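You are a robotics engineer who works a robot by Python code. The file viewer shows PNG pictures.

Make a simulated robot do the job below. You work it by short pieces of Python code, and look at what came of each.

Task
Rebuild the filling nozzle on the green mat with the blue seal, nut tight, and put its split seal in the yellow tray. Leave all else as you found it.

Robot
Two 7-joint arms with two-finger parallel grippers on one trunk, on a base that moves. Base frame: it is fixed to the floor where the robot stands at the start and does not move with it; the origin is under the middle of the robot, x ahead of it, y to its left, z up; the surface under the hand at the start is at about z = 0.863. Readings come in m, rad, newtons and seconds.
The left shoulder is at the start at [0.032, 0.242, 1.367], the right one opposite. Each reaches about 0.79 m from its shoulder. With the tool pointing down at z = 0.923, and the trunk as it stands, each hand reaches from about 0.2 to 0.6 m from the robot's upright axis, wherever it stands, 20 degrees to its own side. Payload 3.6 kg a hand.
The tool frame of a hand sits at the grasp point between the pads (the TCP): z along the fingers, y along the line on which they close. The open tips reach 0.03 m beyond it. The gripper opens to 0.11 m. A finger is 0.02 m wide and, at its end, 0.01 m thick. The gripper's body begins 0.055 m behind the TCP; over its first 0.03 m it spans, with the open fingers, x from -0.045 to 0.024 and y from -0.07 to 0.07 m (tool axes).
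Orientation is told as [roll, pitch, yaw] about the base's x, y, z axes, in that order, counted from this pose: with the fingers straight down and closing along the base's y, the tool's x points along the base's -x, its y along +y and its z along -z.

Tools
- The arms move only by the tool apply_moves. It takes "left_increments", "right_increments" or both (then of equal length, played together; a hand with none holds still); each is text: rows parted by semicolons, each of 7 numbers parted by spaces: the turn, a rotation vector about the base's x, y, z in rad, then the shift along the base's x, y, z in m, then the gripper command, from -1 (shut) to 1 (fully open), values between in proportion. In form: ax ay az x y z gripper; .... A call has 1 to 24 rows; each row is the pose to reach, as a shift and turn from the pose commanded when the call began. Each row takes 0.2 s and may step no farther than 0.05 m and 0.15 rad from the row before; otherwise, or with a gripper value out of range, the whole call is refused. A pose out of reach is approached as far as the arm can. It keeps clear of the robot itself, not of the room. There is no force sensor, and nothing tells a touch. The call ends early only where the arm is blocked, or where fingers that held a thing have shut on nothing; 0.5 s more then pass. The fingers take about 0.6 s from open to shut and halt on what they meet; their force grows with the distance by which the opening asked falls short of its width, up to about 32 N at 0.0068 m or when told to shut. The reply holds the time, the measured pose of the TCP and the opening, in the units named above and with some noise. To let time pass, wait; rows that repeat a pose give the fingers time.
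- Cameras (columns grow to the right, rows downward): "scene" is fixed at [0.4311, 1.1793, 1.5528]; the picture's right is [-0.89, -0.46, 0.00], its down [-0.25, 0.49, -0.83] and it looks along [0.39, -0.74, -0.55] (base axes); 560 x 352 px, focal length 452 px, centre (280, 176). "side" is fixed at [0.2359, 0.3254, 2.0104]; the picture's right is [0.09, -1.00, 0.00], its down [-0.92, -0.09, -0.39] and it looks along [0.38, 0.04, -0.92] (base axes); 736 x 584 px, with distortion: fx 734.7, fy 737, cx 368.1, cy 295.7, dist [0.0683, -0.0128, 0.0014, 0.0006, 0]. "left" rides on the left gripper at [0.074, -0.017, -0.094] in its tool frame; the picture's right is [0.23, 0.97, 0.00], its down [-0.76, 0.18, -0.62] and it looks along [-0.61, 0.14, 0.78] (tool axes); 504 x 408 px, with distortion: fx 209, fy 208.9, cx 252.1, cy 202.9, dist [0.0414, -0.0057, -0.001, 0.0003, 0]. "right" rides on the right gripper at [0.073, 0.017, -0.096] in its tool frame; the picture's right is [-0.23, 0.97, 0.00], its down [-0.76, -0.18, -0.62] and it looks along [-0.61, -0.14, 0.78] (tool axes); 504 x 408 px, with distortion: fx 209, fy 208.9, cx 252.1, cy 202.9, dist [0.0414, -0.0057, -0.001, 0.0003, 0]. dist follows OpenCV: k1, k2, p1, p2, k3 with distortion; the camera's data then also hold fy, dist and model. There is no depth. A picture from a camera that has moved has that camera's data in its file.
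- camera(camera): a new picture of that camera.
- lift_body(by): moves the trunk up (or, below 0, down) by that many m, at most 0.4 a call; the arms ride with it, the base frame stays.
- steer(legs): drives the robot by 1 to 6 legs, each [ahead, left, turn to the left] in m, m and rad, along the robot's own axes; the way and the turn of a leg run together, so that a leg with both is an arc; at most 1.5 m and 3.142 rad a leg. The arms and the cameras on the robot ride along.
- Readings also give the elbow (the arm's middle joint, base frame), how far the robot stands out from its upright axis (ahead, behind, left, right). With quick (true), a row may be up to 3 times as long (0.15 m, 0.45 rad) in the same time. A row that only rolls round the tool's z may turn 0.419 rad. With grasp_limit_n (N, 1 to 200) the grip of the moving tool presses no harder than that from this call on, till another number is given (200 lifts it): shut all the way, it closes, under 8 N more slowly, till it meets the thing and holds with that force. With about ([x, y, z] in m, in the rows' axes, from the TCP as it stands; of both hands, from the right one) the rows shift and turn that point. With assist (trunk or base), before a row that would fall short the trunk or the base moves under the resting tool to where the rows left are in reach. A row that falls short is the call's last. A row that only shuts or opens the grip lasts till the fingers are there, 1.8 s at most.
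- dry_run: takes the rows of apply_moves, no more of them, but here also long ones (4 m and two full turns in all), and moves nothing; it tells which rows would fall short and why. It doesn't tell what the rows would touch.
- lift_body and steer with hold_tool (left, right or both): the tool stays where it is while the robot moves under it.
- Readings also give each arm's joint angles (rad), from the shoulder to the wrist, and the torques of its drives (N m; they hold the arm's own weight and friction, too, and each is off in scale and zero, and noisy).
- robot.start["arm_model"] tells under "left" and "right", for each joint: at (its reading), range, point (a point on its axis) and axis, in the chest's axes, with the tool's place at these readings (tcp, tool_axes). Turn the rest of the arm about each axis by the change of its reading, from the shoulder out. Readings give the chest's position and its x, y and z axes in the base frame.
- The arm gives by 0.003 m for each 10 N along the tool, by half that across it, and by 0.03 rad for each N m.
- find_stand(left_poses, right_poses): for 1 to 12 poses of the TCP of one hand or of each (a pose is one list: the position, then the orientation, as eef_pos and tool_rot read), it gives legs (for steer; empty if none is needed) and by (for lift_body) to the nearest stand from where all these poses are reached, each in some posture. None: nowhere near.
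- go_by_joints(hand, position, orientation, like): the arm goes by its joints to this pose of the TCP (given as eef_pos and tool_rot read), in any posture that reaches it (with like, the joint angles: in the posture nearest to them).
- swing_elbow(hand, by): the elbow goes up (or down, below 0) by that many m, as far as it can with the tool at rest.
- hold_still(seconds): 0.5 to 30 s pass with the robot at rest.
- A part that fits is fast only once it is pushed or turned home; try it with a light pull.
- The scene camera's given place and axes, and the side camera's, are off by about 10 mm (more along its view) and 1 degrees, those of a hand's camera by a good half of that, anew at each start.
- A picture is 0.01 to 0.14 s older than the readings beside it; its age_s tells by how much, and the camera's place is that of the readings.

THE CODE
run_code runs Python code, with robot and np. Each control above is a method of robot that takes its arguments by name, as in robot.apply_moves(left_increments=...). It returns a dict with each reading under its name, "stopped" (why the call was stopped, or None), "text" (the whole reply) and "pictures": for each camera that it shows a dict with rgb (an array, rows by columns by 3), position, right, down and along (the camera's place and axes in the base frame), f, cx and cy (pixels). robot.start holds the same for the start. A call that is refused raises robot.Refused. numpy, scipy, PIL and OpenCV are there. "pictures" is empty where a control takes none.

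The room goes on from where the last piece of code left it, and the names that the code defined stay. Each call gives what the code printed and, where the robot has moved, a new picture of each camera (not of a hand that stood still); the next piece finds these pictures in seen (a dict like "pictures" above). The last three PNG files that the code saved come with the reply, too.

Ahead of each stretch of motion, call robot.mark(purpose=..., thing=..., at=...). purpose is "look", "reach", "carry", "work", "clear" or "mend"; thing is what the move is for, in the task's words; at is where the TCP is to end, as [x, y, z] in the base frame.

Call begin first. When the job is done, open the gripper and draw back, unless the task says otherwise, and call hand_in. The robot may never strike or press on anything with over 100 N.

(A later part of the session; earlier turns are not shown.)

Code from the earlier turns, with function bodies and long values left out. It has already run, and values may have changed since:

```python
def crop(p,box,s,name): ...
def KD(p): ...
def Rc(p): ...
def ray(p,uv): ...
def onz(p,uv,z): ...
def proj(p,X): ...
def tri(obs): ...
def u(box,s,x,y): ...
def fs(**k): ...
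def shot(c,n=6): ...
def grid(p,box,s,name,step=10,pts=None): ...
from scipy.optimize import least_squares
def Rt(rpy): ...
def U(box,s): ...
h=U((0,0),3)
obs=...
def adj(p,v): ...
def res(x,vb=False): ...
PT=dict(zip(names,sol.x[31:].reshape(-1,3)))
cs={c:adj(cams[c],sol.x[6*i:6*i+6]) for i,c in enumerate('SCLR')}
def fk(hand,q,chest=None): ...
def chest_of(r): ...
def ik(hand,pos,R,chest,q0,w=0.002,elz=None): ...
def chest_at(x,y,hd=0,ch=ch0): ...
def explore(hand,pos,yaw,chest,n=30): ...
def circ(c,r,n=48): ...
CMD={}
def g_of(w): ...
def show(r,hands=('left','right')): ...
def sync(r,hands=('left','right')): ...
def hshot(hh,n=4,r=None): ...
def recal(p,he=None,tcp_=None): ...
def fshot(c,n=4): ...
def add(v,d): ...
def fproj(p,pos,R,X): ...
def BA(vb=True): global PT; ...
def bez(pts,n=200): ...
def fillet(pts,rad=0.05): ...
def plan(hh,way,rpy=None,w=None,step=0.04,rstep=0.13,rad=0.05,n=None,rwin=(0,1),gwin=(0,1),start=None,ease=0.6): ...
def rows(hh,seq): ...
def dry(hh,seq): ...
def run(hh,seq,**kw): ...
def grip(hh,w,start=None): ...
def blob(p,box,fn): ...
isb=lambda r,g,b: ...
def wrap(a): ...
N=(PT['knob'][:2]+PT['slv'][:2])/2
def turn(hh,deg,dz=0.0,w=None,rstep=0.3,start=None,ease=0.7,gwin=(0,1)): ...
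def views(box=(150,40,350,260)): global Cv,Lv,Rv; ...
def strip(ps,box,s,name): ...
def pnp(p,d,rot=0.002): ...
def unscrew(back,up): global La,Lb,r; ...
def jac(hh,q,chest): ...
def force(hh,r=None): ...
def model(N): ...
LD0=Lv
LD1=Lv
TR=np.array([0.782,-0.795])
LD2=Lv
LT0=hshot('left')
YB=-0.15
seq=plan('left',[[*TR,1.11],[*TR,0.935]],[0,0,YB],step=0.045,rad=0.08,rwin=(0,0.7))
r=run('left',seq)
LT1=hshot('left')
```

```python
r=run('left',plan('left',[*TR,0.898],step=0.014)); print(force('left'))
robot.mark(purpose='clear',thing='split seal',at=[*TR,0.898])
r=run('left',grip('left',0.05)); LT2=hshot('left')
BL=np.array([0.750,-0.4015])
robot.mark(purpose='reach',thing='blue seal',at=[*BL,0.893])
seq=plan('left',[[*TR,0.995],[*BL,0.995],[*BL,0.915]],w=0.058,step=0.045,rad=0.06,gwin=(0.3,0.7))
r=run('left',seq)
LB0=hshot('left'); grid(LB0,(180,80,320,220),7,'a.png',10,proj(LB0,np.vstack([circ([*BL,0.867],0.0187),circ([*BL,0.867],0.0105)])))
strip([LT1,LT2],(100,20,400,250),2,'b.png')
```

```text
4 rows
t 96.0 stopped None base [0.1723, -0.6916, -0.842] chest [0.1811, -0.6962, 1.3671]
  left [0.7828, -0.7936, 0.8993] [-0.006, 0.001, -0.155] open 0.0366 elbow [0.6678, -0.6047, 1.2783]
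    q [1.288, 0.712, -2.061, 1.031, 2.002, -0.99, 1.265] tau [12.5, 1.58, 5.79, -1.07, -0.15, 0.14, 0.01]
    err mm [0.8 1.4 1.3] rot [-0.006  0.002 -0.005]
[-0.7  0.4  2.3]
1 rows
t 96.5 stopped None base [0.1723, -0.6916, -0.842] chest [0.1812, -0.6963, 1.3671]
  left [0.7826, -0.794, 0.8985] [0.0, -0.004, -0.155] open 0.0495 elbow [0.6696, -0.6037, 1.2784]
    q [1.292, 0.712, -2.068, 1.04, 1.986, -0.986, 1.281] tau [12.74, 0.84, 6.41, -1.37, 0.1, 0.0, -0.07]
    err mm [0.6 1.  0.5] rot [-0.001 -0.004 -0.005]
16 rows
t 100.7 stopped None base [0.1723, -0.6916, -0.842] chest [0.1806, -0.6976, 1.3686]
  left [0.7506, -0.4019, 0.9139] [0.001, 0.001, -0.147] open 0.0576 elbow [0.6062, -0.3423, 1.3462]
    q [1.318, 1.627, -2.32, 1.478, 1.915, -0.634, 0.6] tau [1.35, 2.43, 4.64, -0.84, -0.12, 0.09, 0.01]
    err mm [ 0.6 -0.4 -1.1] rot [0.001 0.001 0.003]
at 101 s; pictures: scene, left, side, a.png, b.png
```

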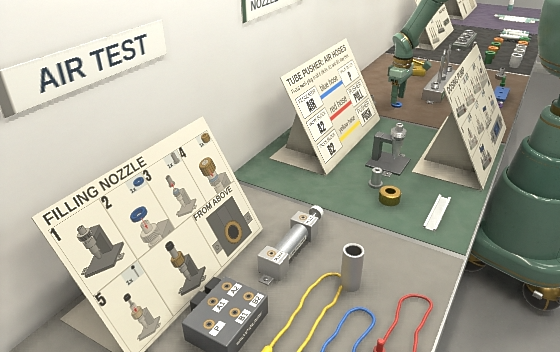

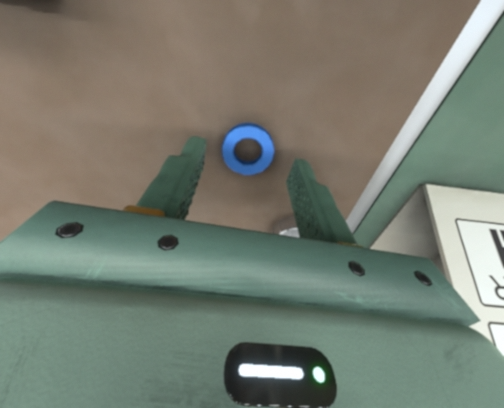

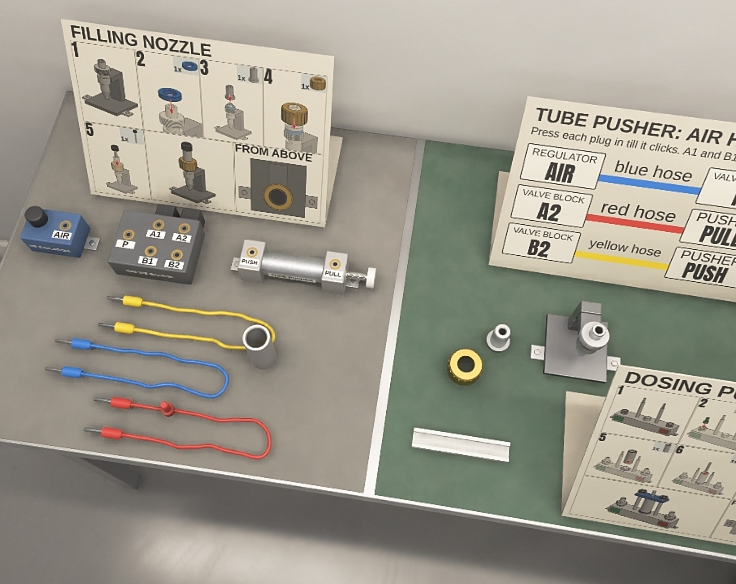

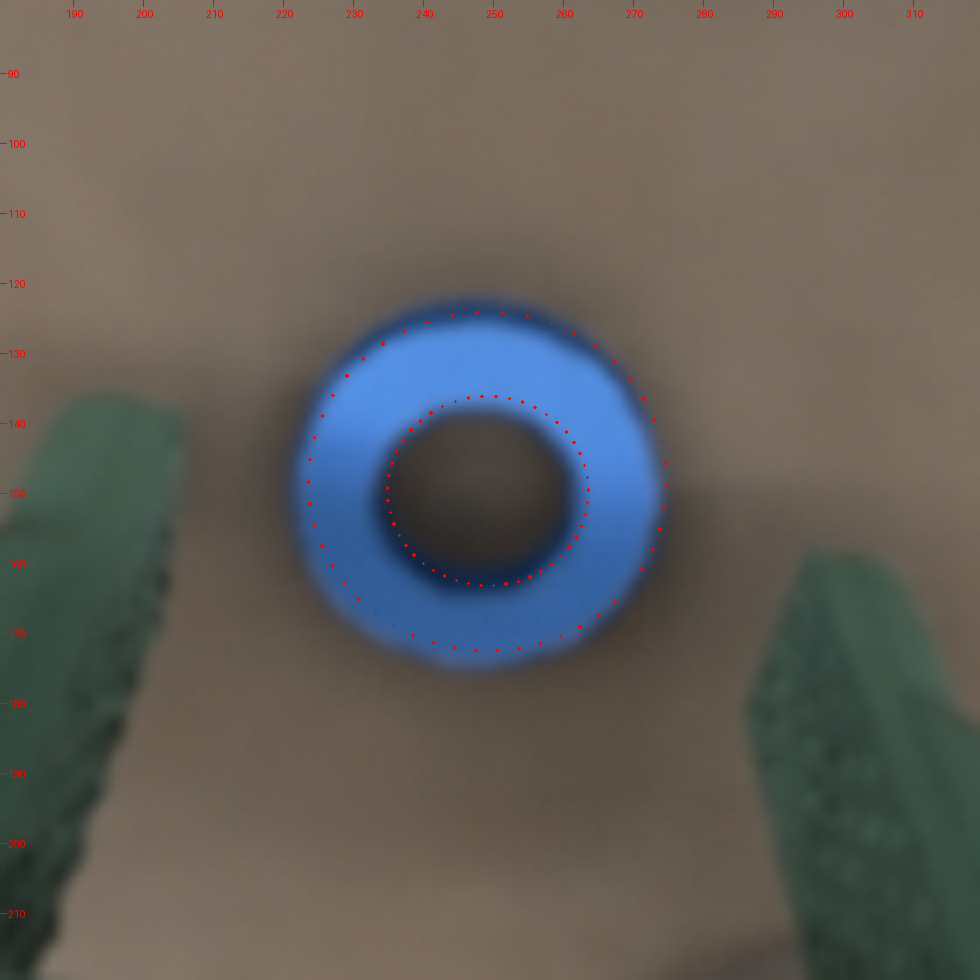

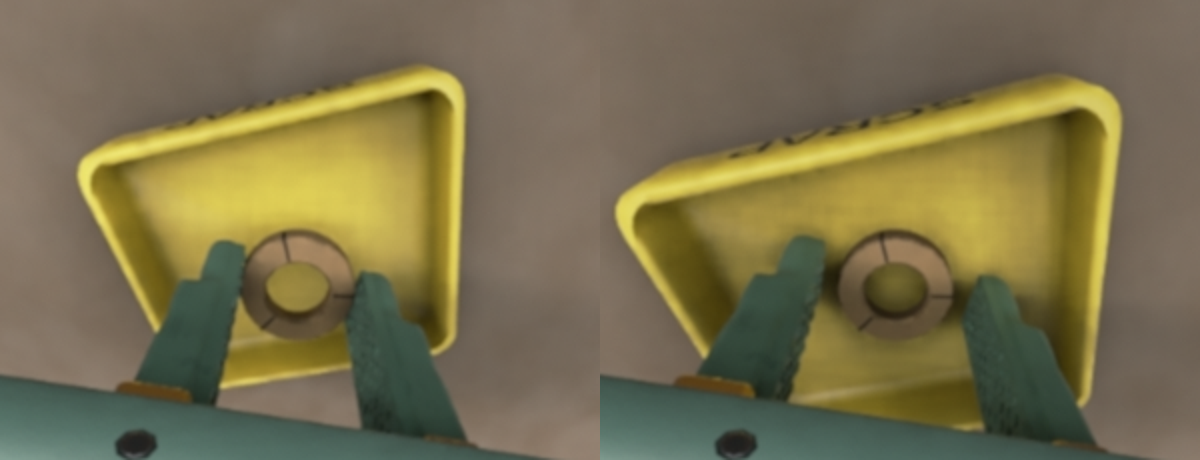

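```python
from scipy.ndimage import map_coordinates, gaussian_filter1d
def edges(p,c,r0,r1,angs):
    im=p['rgb'].astype(float); out=[]
    for a in np.radians(angs):
        rr=np.arange(r0,r1,0.1); xs=c[0]+rr*np.cos(a); ys=c[1]+rr*np.sin(a)
        v=np.stack([map_coordinates(im[...,i],[ys,xs],order=1) for i in range(3)],1)
        g=np.linalg.norm(gaussian_filter1d(v,6,axis=0,order=1,mode='nearest'),axis=1); i=g.argmax(); out.append((xs[i],ys[i]))
    return np.array(out)
def toolcam(p): return recal(p,tcp_=(np.zeros(3),np.eye(3)))
def fitring(p,E,R,th,x0=(0,0,0.03)):
    q=toolcam(p); rs=[ray(q,e) for e in E]; o=rs[0][0]; D=np.array([d for _,d in rs])
    def f(x):
        return np.min([np.linalg.norm((o+D*((z-o[2])/D[:,2])[:,None])[:,:2]-x[:2],axis=1)-R for z in np.linspace(x[2],x[2]+th,5)],0)
    s=least_squares(f,x0,loss='cauchy',f_scale=0.0003,x_scale=1e-3); return s.x,np.median(np.abs(s.fun))
A1=np.r_[np.arange(35,150,5),np.arange(220,340,5)]
for nm,p,c,rr in [('LD2',LD2,(248.5,161.5),(24,32)),('LT1',LT1,(248.5,161.5),(24,32)),('LT2',LT2,(247.5,161.5),(24,32)),('blue',LB0,(247.5,148.5),(24.5,31))]:
    E=edges(p,c,*rr,A1 if nm in('LD2','LT1') else np.arange(0,360,5)); print(nm,fitring(p,E,0.019,0.005), fitring(p,E[(E[:,1]>c[1]-5)],0.019,0.005))
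grid(LB0,(210,110,290,190),10,'a.png',10,E)
print(tri([(LB0,(247.3,151.2)),(LT0,h(1437,72)),(cs['R1'],obs['blue']['R1']),(cs['R2'],obs['blue']['R2']),(cs['R4'],obs['blue']['R4'])]))
```

```text
LD2 (array([-0.0004, -0.0002,  0.0253]), np.float64(9.906164460228573e-05)) (array([-0.0032,  0.0004,  0.0292]), np.float64(5.867232305247633e-05))
LT1 (array([-0.0002, -0.0001,  0.025 ]), np.float64(7.61701805790313e-05)) (array([ 0.    , -0.0001,  0.0246]), np.float64(0.0001557493707673406))
LT2 (array([-0.0005, -0.0008,  0.025 ]), np.float64(0.00031645396334648544)) (array([-0.0029, -0.0003,  0.0281]), np.float64(0.00016309875053382994))
blue (array([-0.0009, -0.0006,  0.0464]), np.float64(0.00018263811204061002)) (array([-0.0011, -0.0006,  0.0466]), np.float64(0.00011546718896062944))
(array([ 0.7495, -0.4021,  0.8678]), [0.0012, 0.001, 0.0007, 0.0013, 0.0004])
at 101 s; pictures: a.png
```

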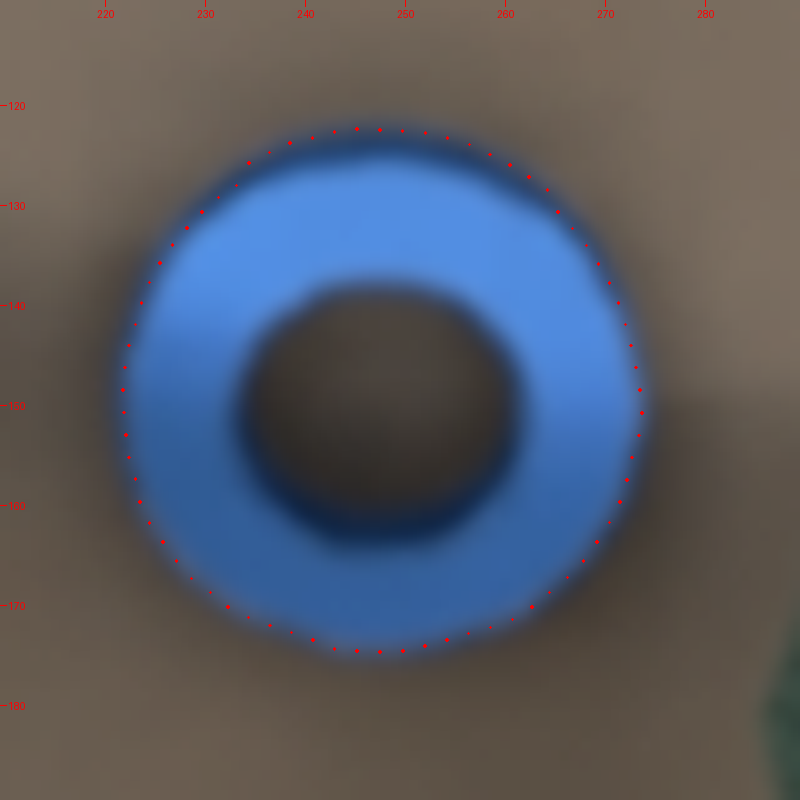

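```python
BG=BL+[0.0004,-0.0005]
seq=plan('left',[*BG,0.8942],step=0.008); seq+=grip('left',0,seq[-1])
r=run('left',seq); print(force('left'))
LB1=hshot('left'); print(fitring(LB1,edges(LB1,(248.5,161.5),25,33,A1),0.019,0.005))
strip([LD2,LB1],(190,100,310,220),5,'a.png')
```

```text
5 rows
t 103.4 stopped None base [0.1723, -0.6916, -0.842] chest [0.1805, -0.6976, 1.3686]
  left [0.75, -0.4025, 0.8945] [0.001, 0.002, -0.147] open 0.0368 elbow [0.6208, -0.3569, 1.3392]
    q [1.264, 1.541, -2.365, 1.414, 2.009, -0.532, 0.518] tau [1.78, 2.46, 4.38, -1.59, 0.08, 0.05, -0.05]
    err mm [-0.4 -0.5  0.3] rot [0.001 0.002 0.003]
[-0.1  1.4  3.9]
(array([-0.0028,  0.0001,  0.0276]), np.float64(0.000171154888246889))
at 103 s; pictures: scene, left, side, a.png
```

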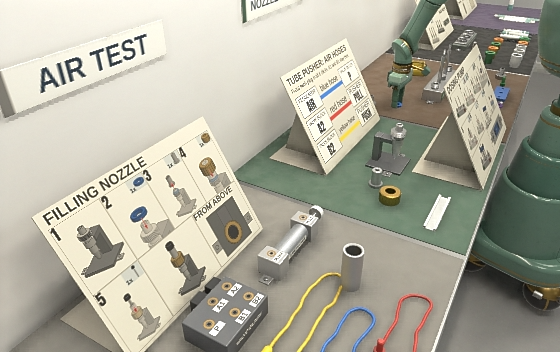

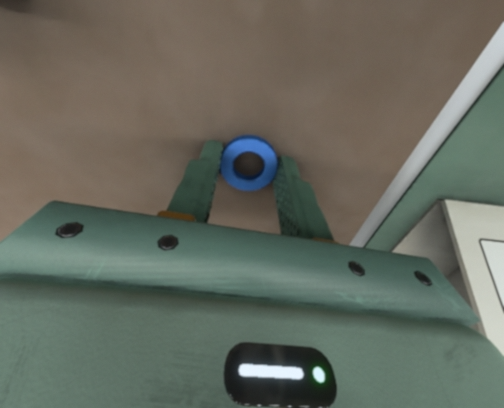

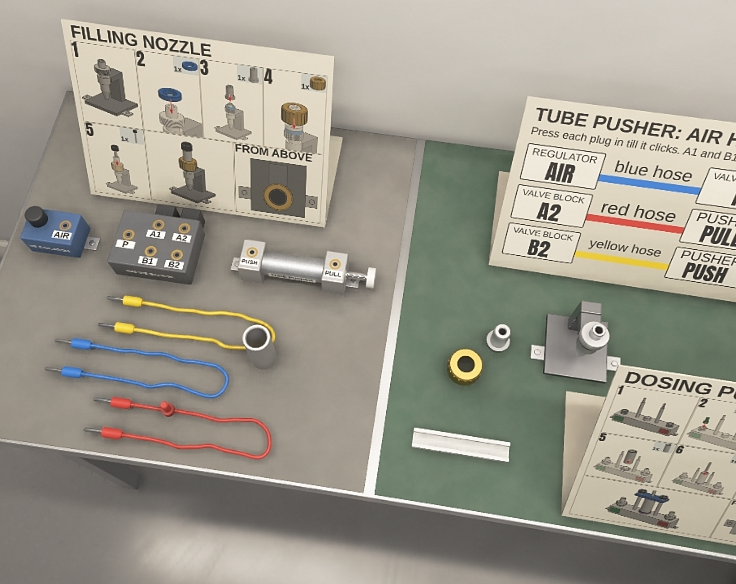

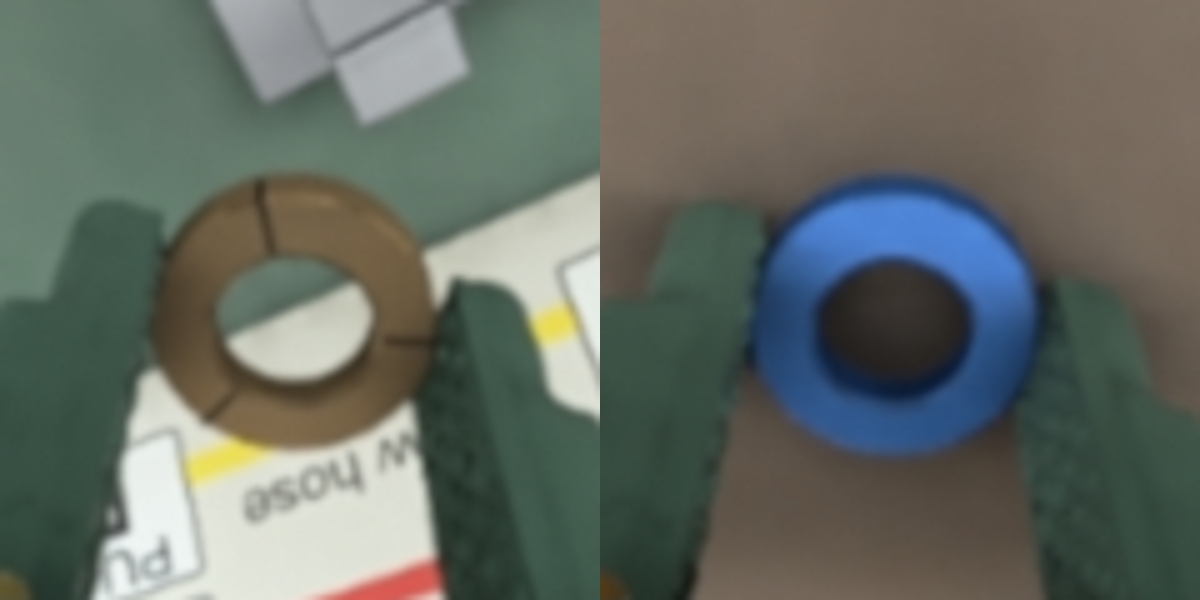

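```python
robot.mark(purpose='carry',thing='blue seal',at=[*N,1.009])
YW=np.radians(-43)
seq=plan('left',[[*BG,1.02],[0.645,-0.43,1.13]],[0,0,YW],step=0.04,rad=0.08,rwin=(0.25,1))
r=run('left',seq); LB2=hshot('left'); assert r['left_opening']>0.034
r=robot.steer(legs=[[-0.084,0.188,0.842]],hold_tool='left'); sync(r); show(r); assert not r['stopped']
LB3=hshot('left'); RB3=hshot('right')
strip([LB1,LB2,LB3],(190,100,310,220),4,'a.png')
```

```text
10 rows
t 105.9 stopped None base [0.1723, -0.6916, -0.842] chest [0.1804, -0.6976, 1.3686]
  left [0.6473, -0.4307, 1.1289] [0.002, 0.0, -0.75] open 0.0367 elbow [0.4507, -0.2549, 1.4415]
    q [1.196, 2.29, -1.599, 2.29, 1.932, -1.347, 0.471] tau [-2.64, 2.4, 7.42, -0.15, -0.08, 0.11, -0.06]
    err mm [ 2.3 -0.7 -1.1] rot [ 0.001 -0.001  0.   ]
t 113.1 stopped None base [0.172, -0.4915, 0.01] chest [0.1851, -0.488, 1.3691]
  left [0.6449, -0.4266, 1.1303] [0.0, 0.002, -0.741] open 0.0367 elbow [0.5006, -0.1759, 1.2963]
    q [1.34, 0.297, -1.351, 1.482, 2.012, -2.08, 1.098] tau [13.14, -0.58, 9.9, 2.42, -0.06, 0.14, -0.02]
    err mm [0. 0. 0.] rot [0. 0. 0.]
  right [0.6086, -0.762, 1.2814] [0.002, -0.001, 0.016] open 0.0323 elbow [0.4053, -0.9634, 1.429]
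    q [1.911, 0.953, -1.646, 1.815, -2.068, 2.096, -2.991] tau [12.03, -1.03, 6.11, -0.7, -0.09, 0.12, -0.03]
    err mm [0. 0. 0.] rot [0. 0. 0.]
at 113 s; pictures: scene, right, left, side, a.png
```

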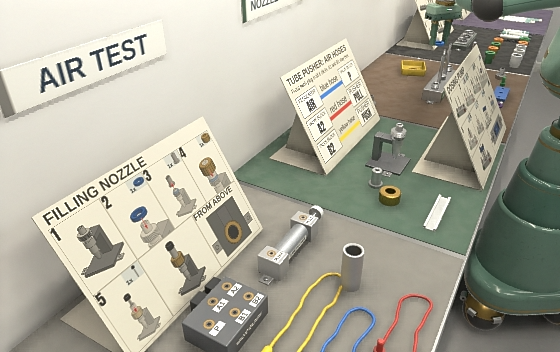

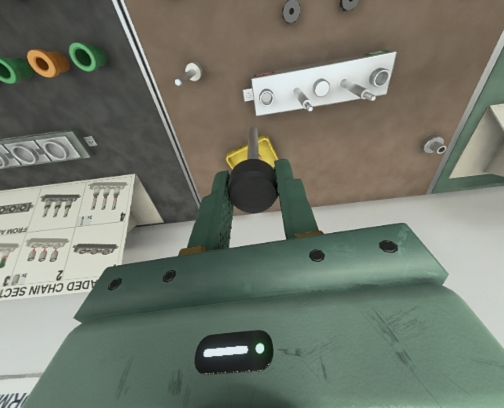

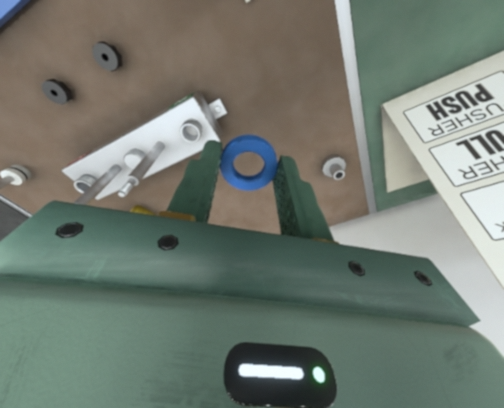

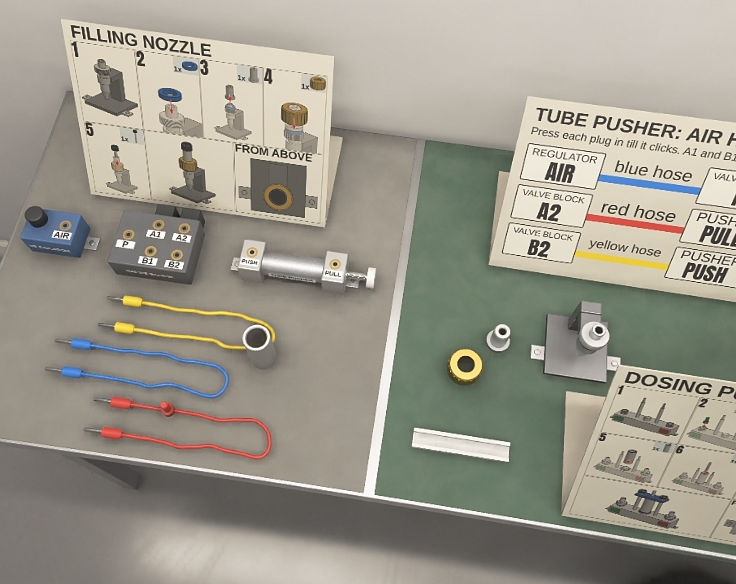

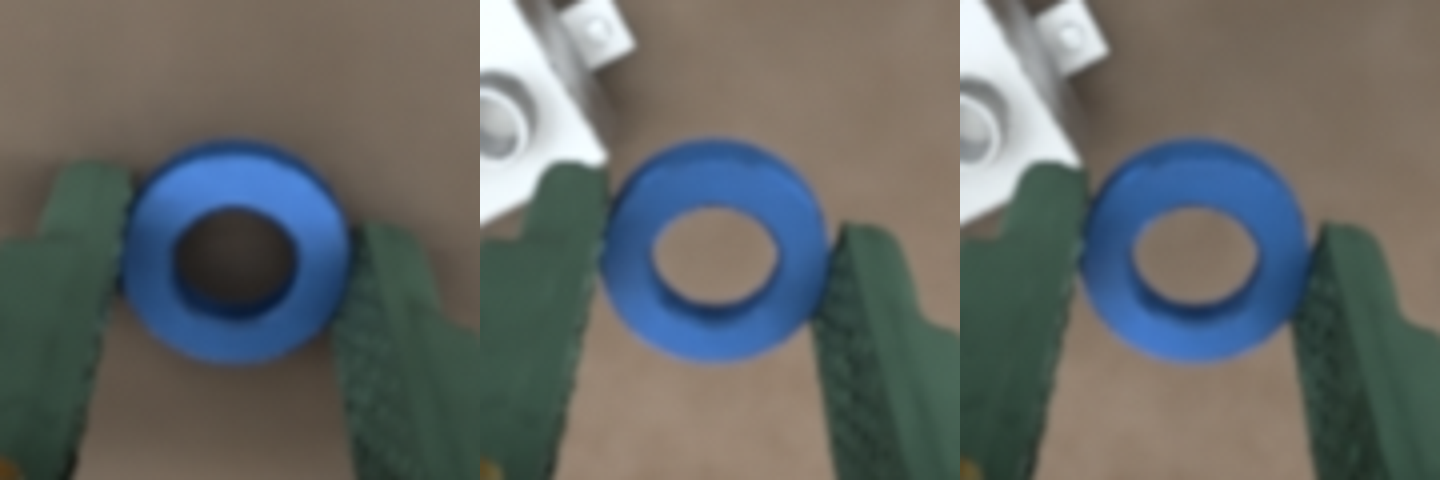

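```python
r=robot.steer(legs=[[0.02,0.47,0]]); sync(r); show(r); assert not r['stopped']
LB4=hshot('left'); RB4=hshot('right')
KP=['plFL','plFR','plBL','tabL','tabR','cardBL','spig']
grid(LB4,(100,0,400,220),4,'a.png',10,proj(LB4,[PT[n] for n in KP]))
grid(RB4,(30,100,200,230),6,'b.png',10)
```

```text
t 116.5 stopped None base [0.1837, -0.035, 0.019] chest [0.198, -0.0319, 1.3695]
  left [0.659, 0.0315, 1.1301] [-0.001, 0.0, -0.733] open 0.0367 elbow [0.5086, 0.2784, 1.2943]
    q [1.34, 0.297, -1.351, 1.482, 2.012, -2.08, 1.098] tau [13.29, -0.51, 9.71, 2.28, -0.05, 0.1, -0.06]
    err mm [0. 0. 0.] rot [0. 0. 0.]
  right [0.623, -0.3043, 1.2802] [0.002, 0.0, 0.024] open 0.0323 elbow [0.4205, -0.5068, 1.4317]
    q [1.911, 0.953, -1.646, 1.815, -2.068, 2.096, -2.991] tau [12.32, -1.0, 5.77, -0.7, -0.02, 0.13, -0.03]
    err mm [0. 0. 0.] rot [0. 0. 0.]
at 117 s; pictures: scene, right, left, side, a.png, b.png
```

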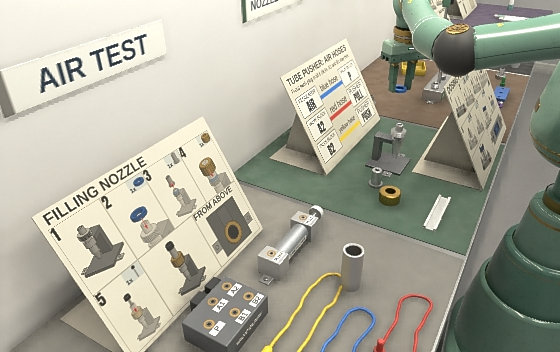

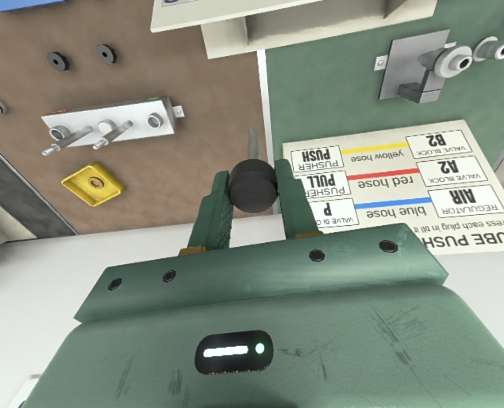

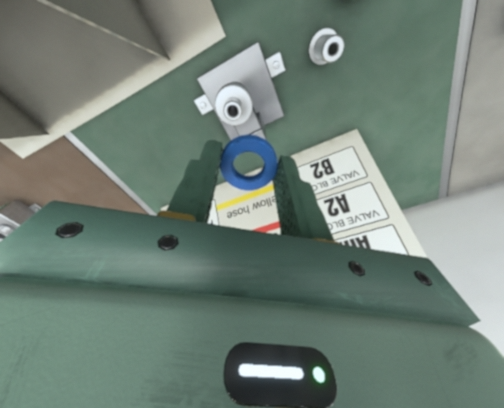

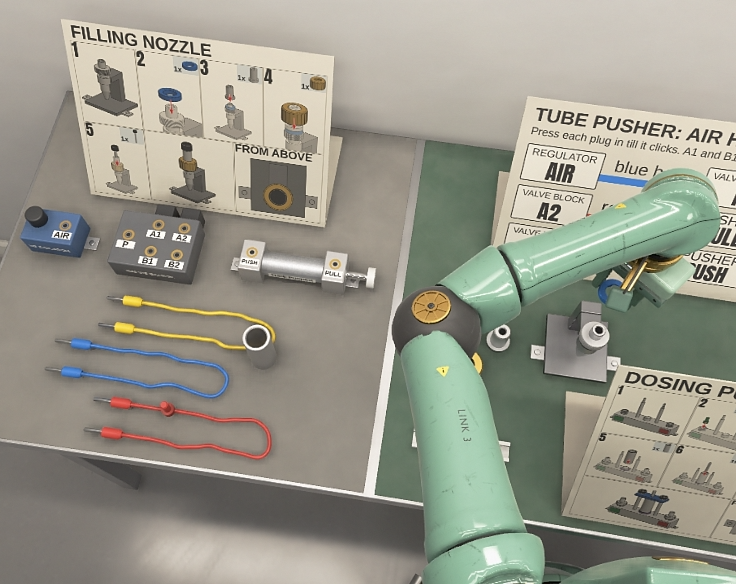

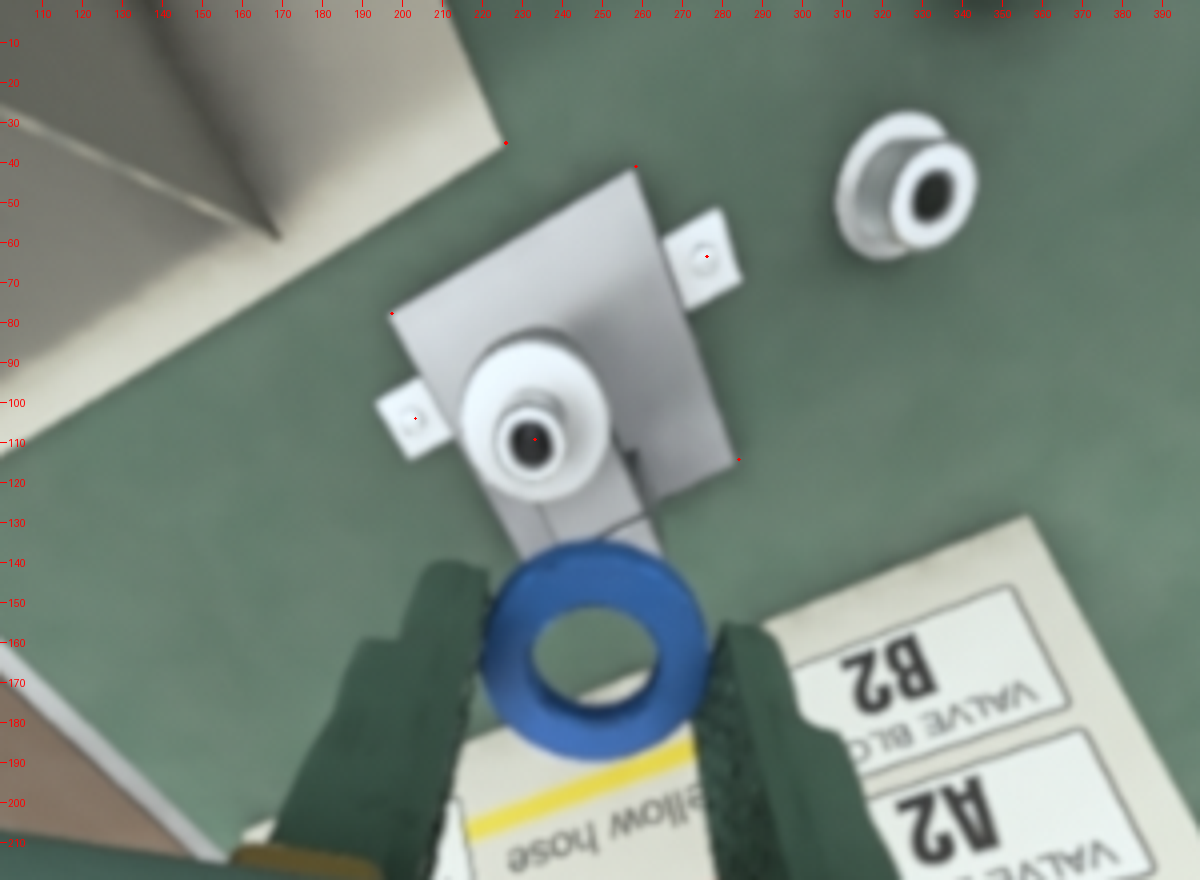

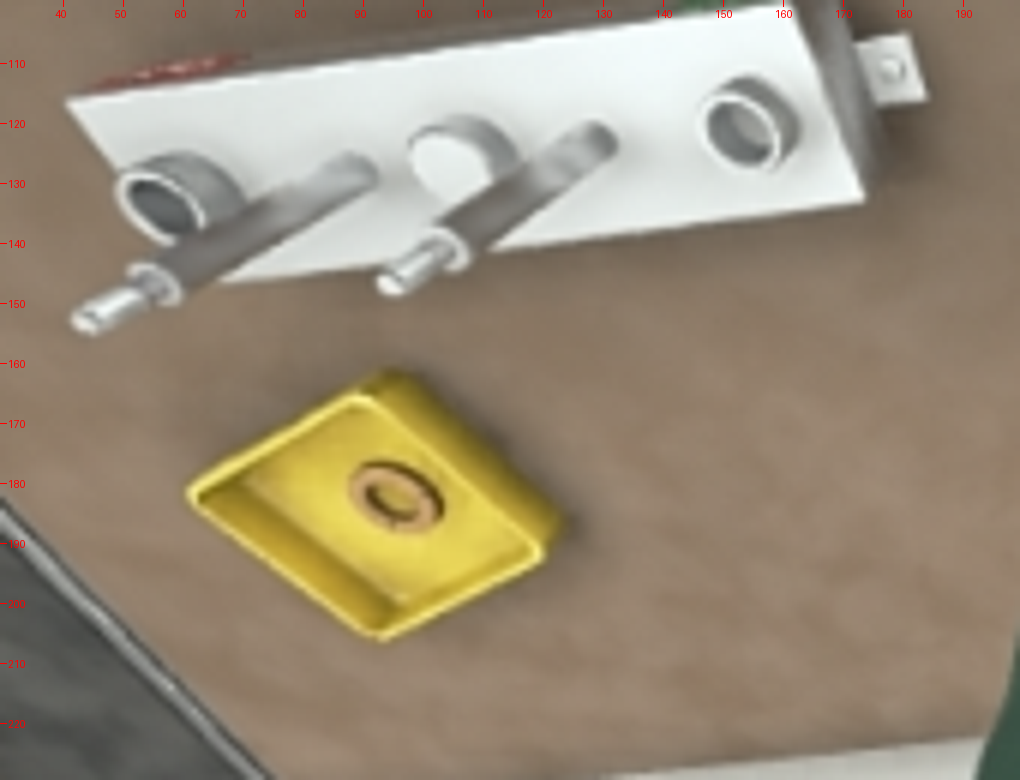

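```python
def intool(p,uv,z): return onz(toolcam(p),uv,z)
print('LD1 spigot in tool',intool(LD1,(247.9,172.4),1.0095-0.993),'LD0',intool(LD0,U((170,40),5.5)(433,688),1.0165-0.993))
T=np.array([0.6472,0.0198])
r=run('left',plan('left',[[*T,1.08],[*T,1.030]],[0,0,YW],step=0.028,ease=0.8)); print(force('left'))
def views(box=(170,40,330,220),mod=None):
    global Lv,Rv,Cv
    Lv=hshot('left'); grid(Lv,box,5.5,'a.png',10,None if mod is None else proj(Lv,mod))
    Rv=hshot('right'); grid(Rv,(390,10,504,120),7,'b.png',10)
    Cv=fshot('scene'); grid(Cv,(360,70,440,180),7,'c.png',10)
views(mod=np.vstack([circ([*N,0.993],0.0098,36),circ([*N,0.993],0.0058,36),circ([*N,0.977],0.021,36)]+[PT[n] for n in KP])); LB5=Lv
```

```text
LD1 spigot in tool [-0.0002 -0.0005  0.0165] LD0 [ 0.0014 -0.0006  0.0235]
6 rows
t 118.5 stopped None base [0.1837, -0.0353, 0.019] chest [0.1973, -0.033, 1.3691]
  left [0.6479, 0.0212, 1.0288] [0.001, -0.002, -0.747] open 0.0367 elbow [0.487, 0.2643, 1.237]
    q [1.138, 0.253, -1.377, 1.403, 1.723, -1.894, 0.949] tau [13.43, -0.91, 8.75, 3.21, 0.01, 0.09, 0.02]
    err mm [ 0.7  1.4 -1.2] rot [-0.001 -0.002  0.003]
[ 0.1 -0.1  0.9]
at 119 s; pictures: scene, left, side, a.png, b.png, c.png
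```

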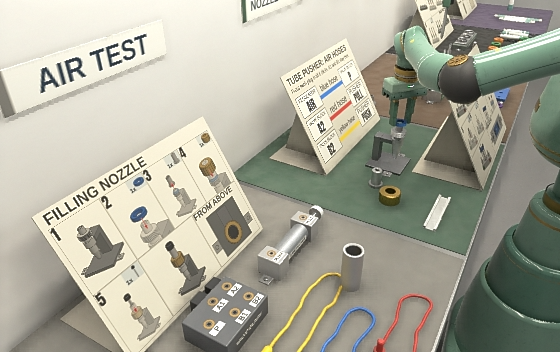

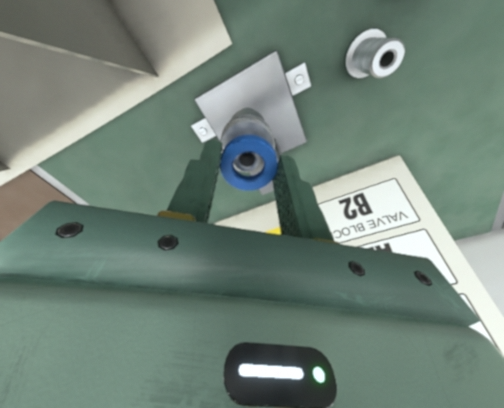

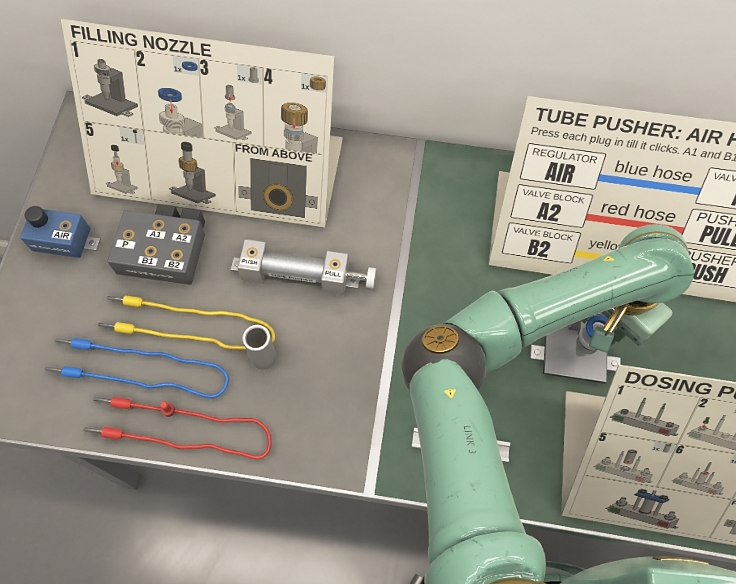

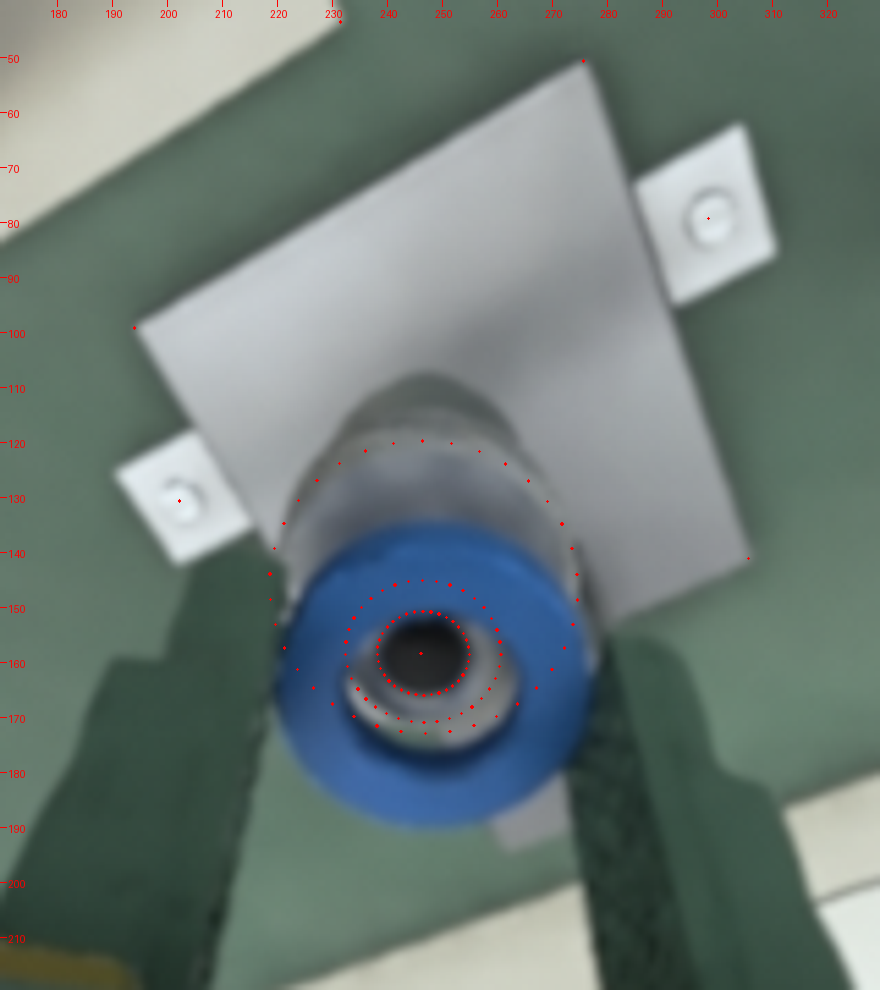

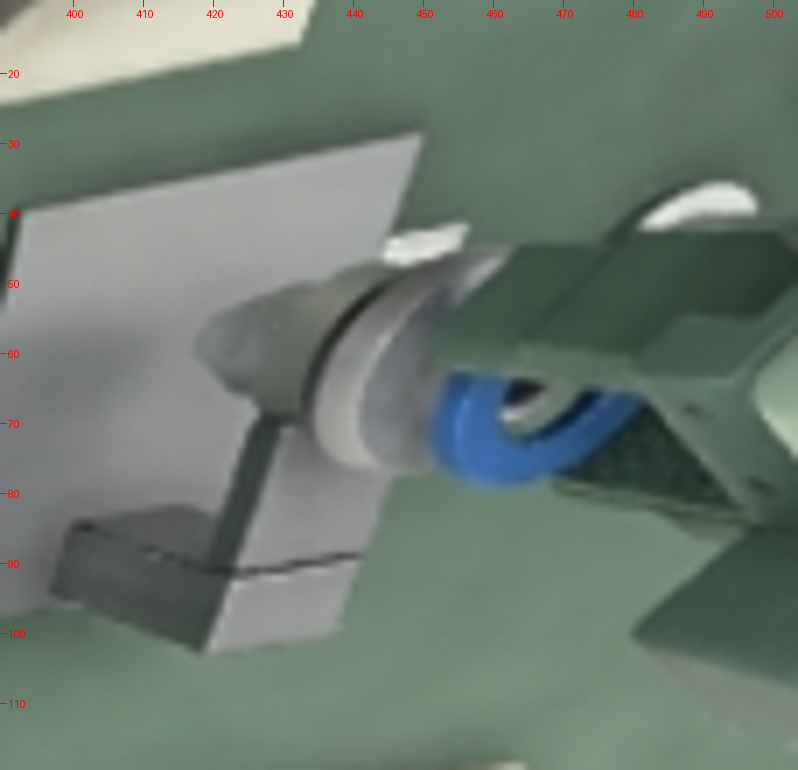

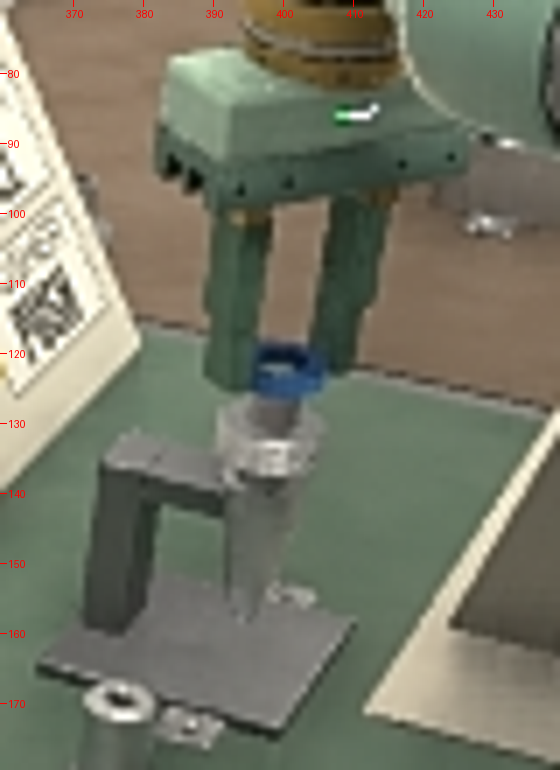

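```python
s_=intool(LB5,(246.4,158.3),1.029-0.993); d=CMD['left'][1]@np.r_[s_[:2]-[-0.0006,-0.0003],0]; print(s_,d)
T=T+d[:2]
seq=plan('left',[*T,1.029],step=0.005,ease=0); seq+=plan('left',[*T,1.019],step=0.0035,ease=0,start=seq[-1])
r=run('left',seq); print(force('left'))
views(); LB6=Lv; strip([LB5,LB6,LD1],(190,100,310,220),4,'a.png')
```

```text
[-0.0007 -0.0015  0.036 ] [-0.0007 -0.001   0.    ]
4 rows
t 119.8 stopped None base [0.1837, -0.0353, 0.018] chest [0.1973, -0.0329, 1.3691]
  left [0.6473, 0.0203, 1.0179] [0.001, -0.002, -0.747] open 0.0367 elbow [0.4873, 0.2646, 1.2314]
    q [1.121, 0.248, -1.381, 1.389, 1.696, -1.873, 0.934] tau [13.28, -1.71, 8.38, 3.78, 0.07, -0.03, 0.02]
    err mm [ 0.8  1.5 -1.1] rot [-0.001 -0.002  0.003]
[ 0.8 -0.3  0.3]
at 120 s; pictures: scene, left, side, b.png, c.png, a.png
```

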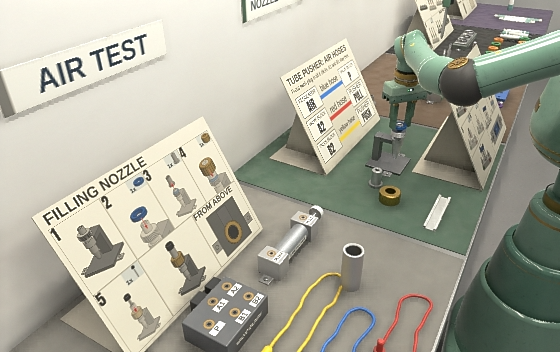

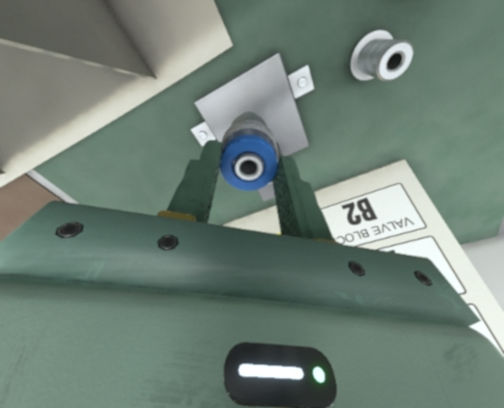

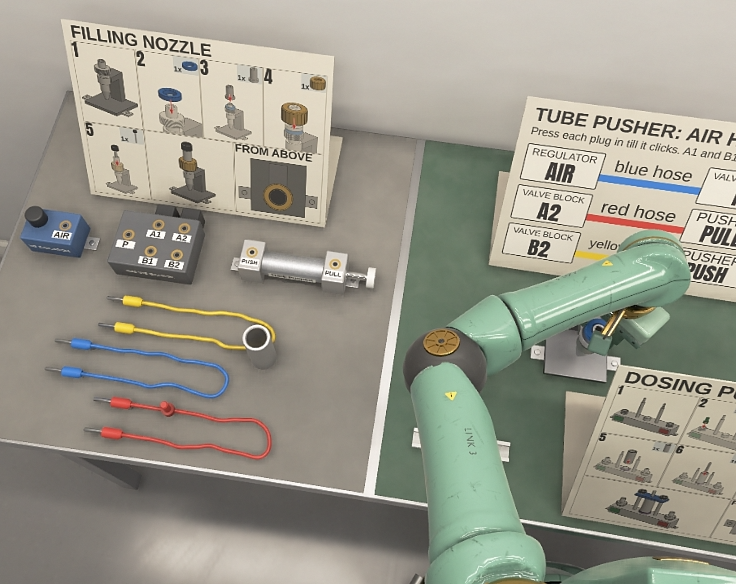

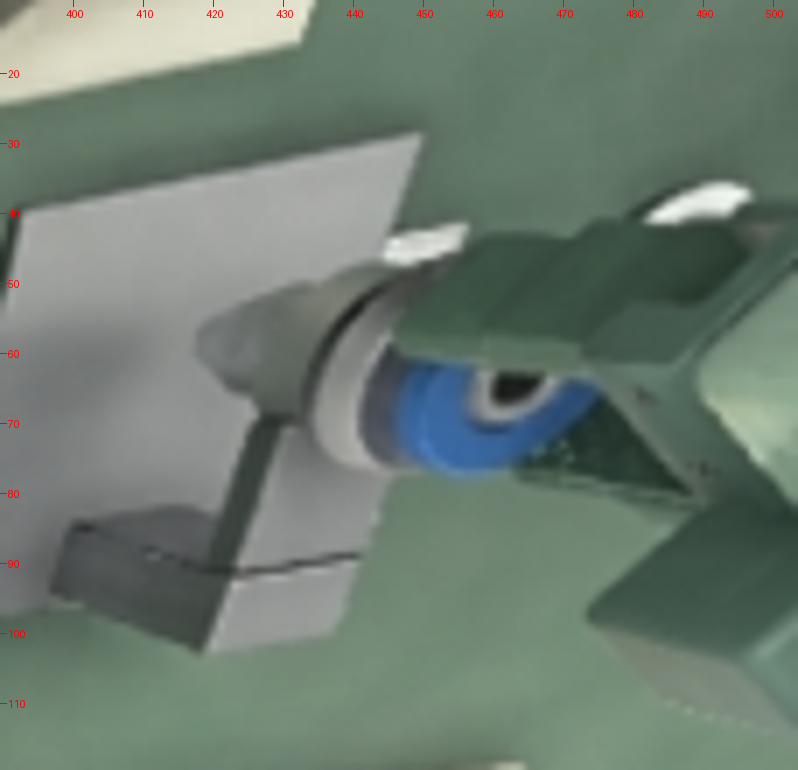

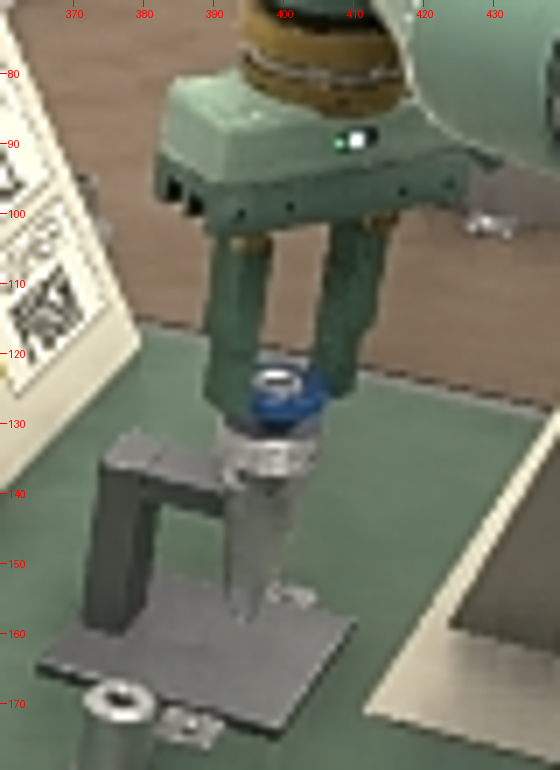

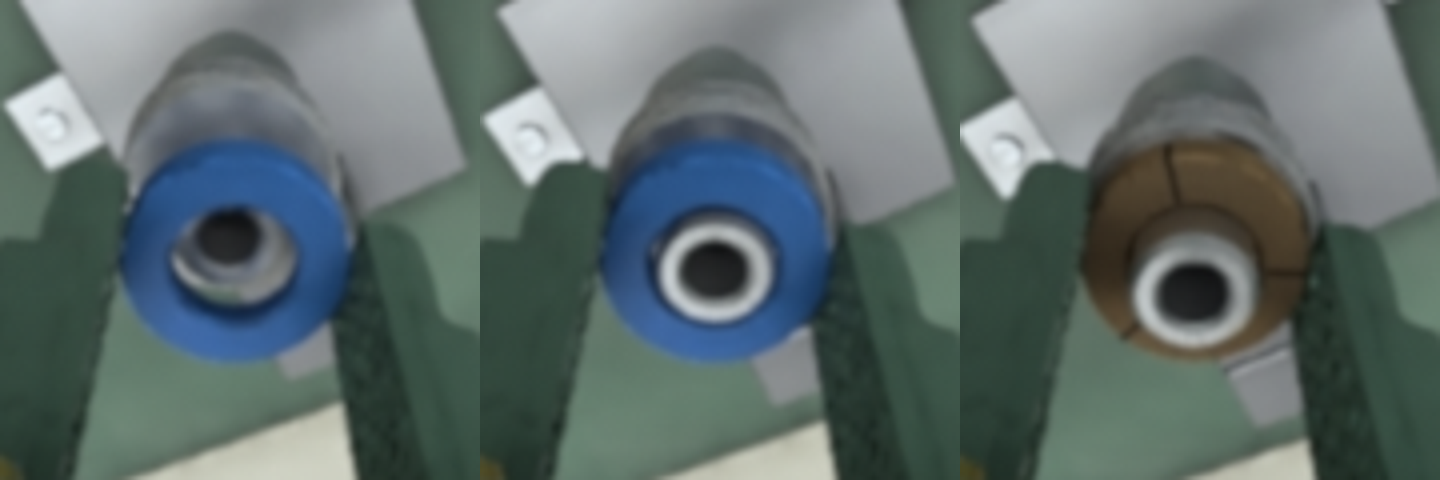

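```python
robot.mark(purpose='work',thing='blue seal',at=[*N,1.008])
r=run('left',plan('left',[*T,1.0075],step=0.004,ease=0)); print(force('left'))
views(); LB7=Lv; strip([LB6,LB7,LD1],(190,100,310,220),4,'a.png')
```

```text
3 rows
t 120.7 stopped None base [0.1837, -0.0353, 0.019] chest [0.1971, -0.0328, 1.3692]
  left [0.6461, 0.019, 1.0099] [0.003, -0.002, -0.747] open 0.0369 elbow [0.4855, 0.2599, 1.224]
    q [1.103, 0.239, -1.382, 1.37, 1.669, -1.852, 0.915] tau [10.73, -1.79, 7.33, 3.09, 0.2, 0.37, -0.03]
    err mm [-0.4  0.2  2.4] rot [ 0.001 -0.004  0.003]
[0.2 1.6 6.4]
at 121 s; pictures: scene, left, side, b.png, c.png, a.png
```

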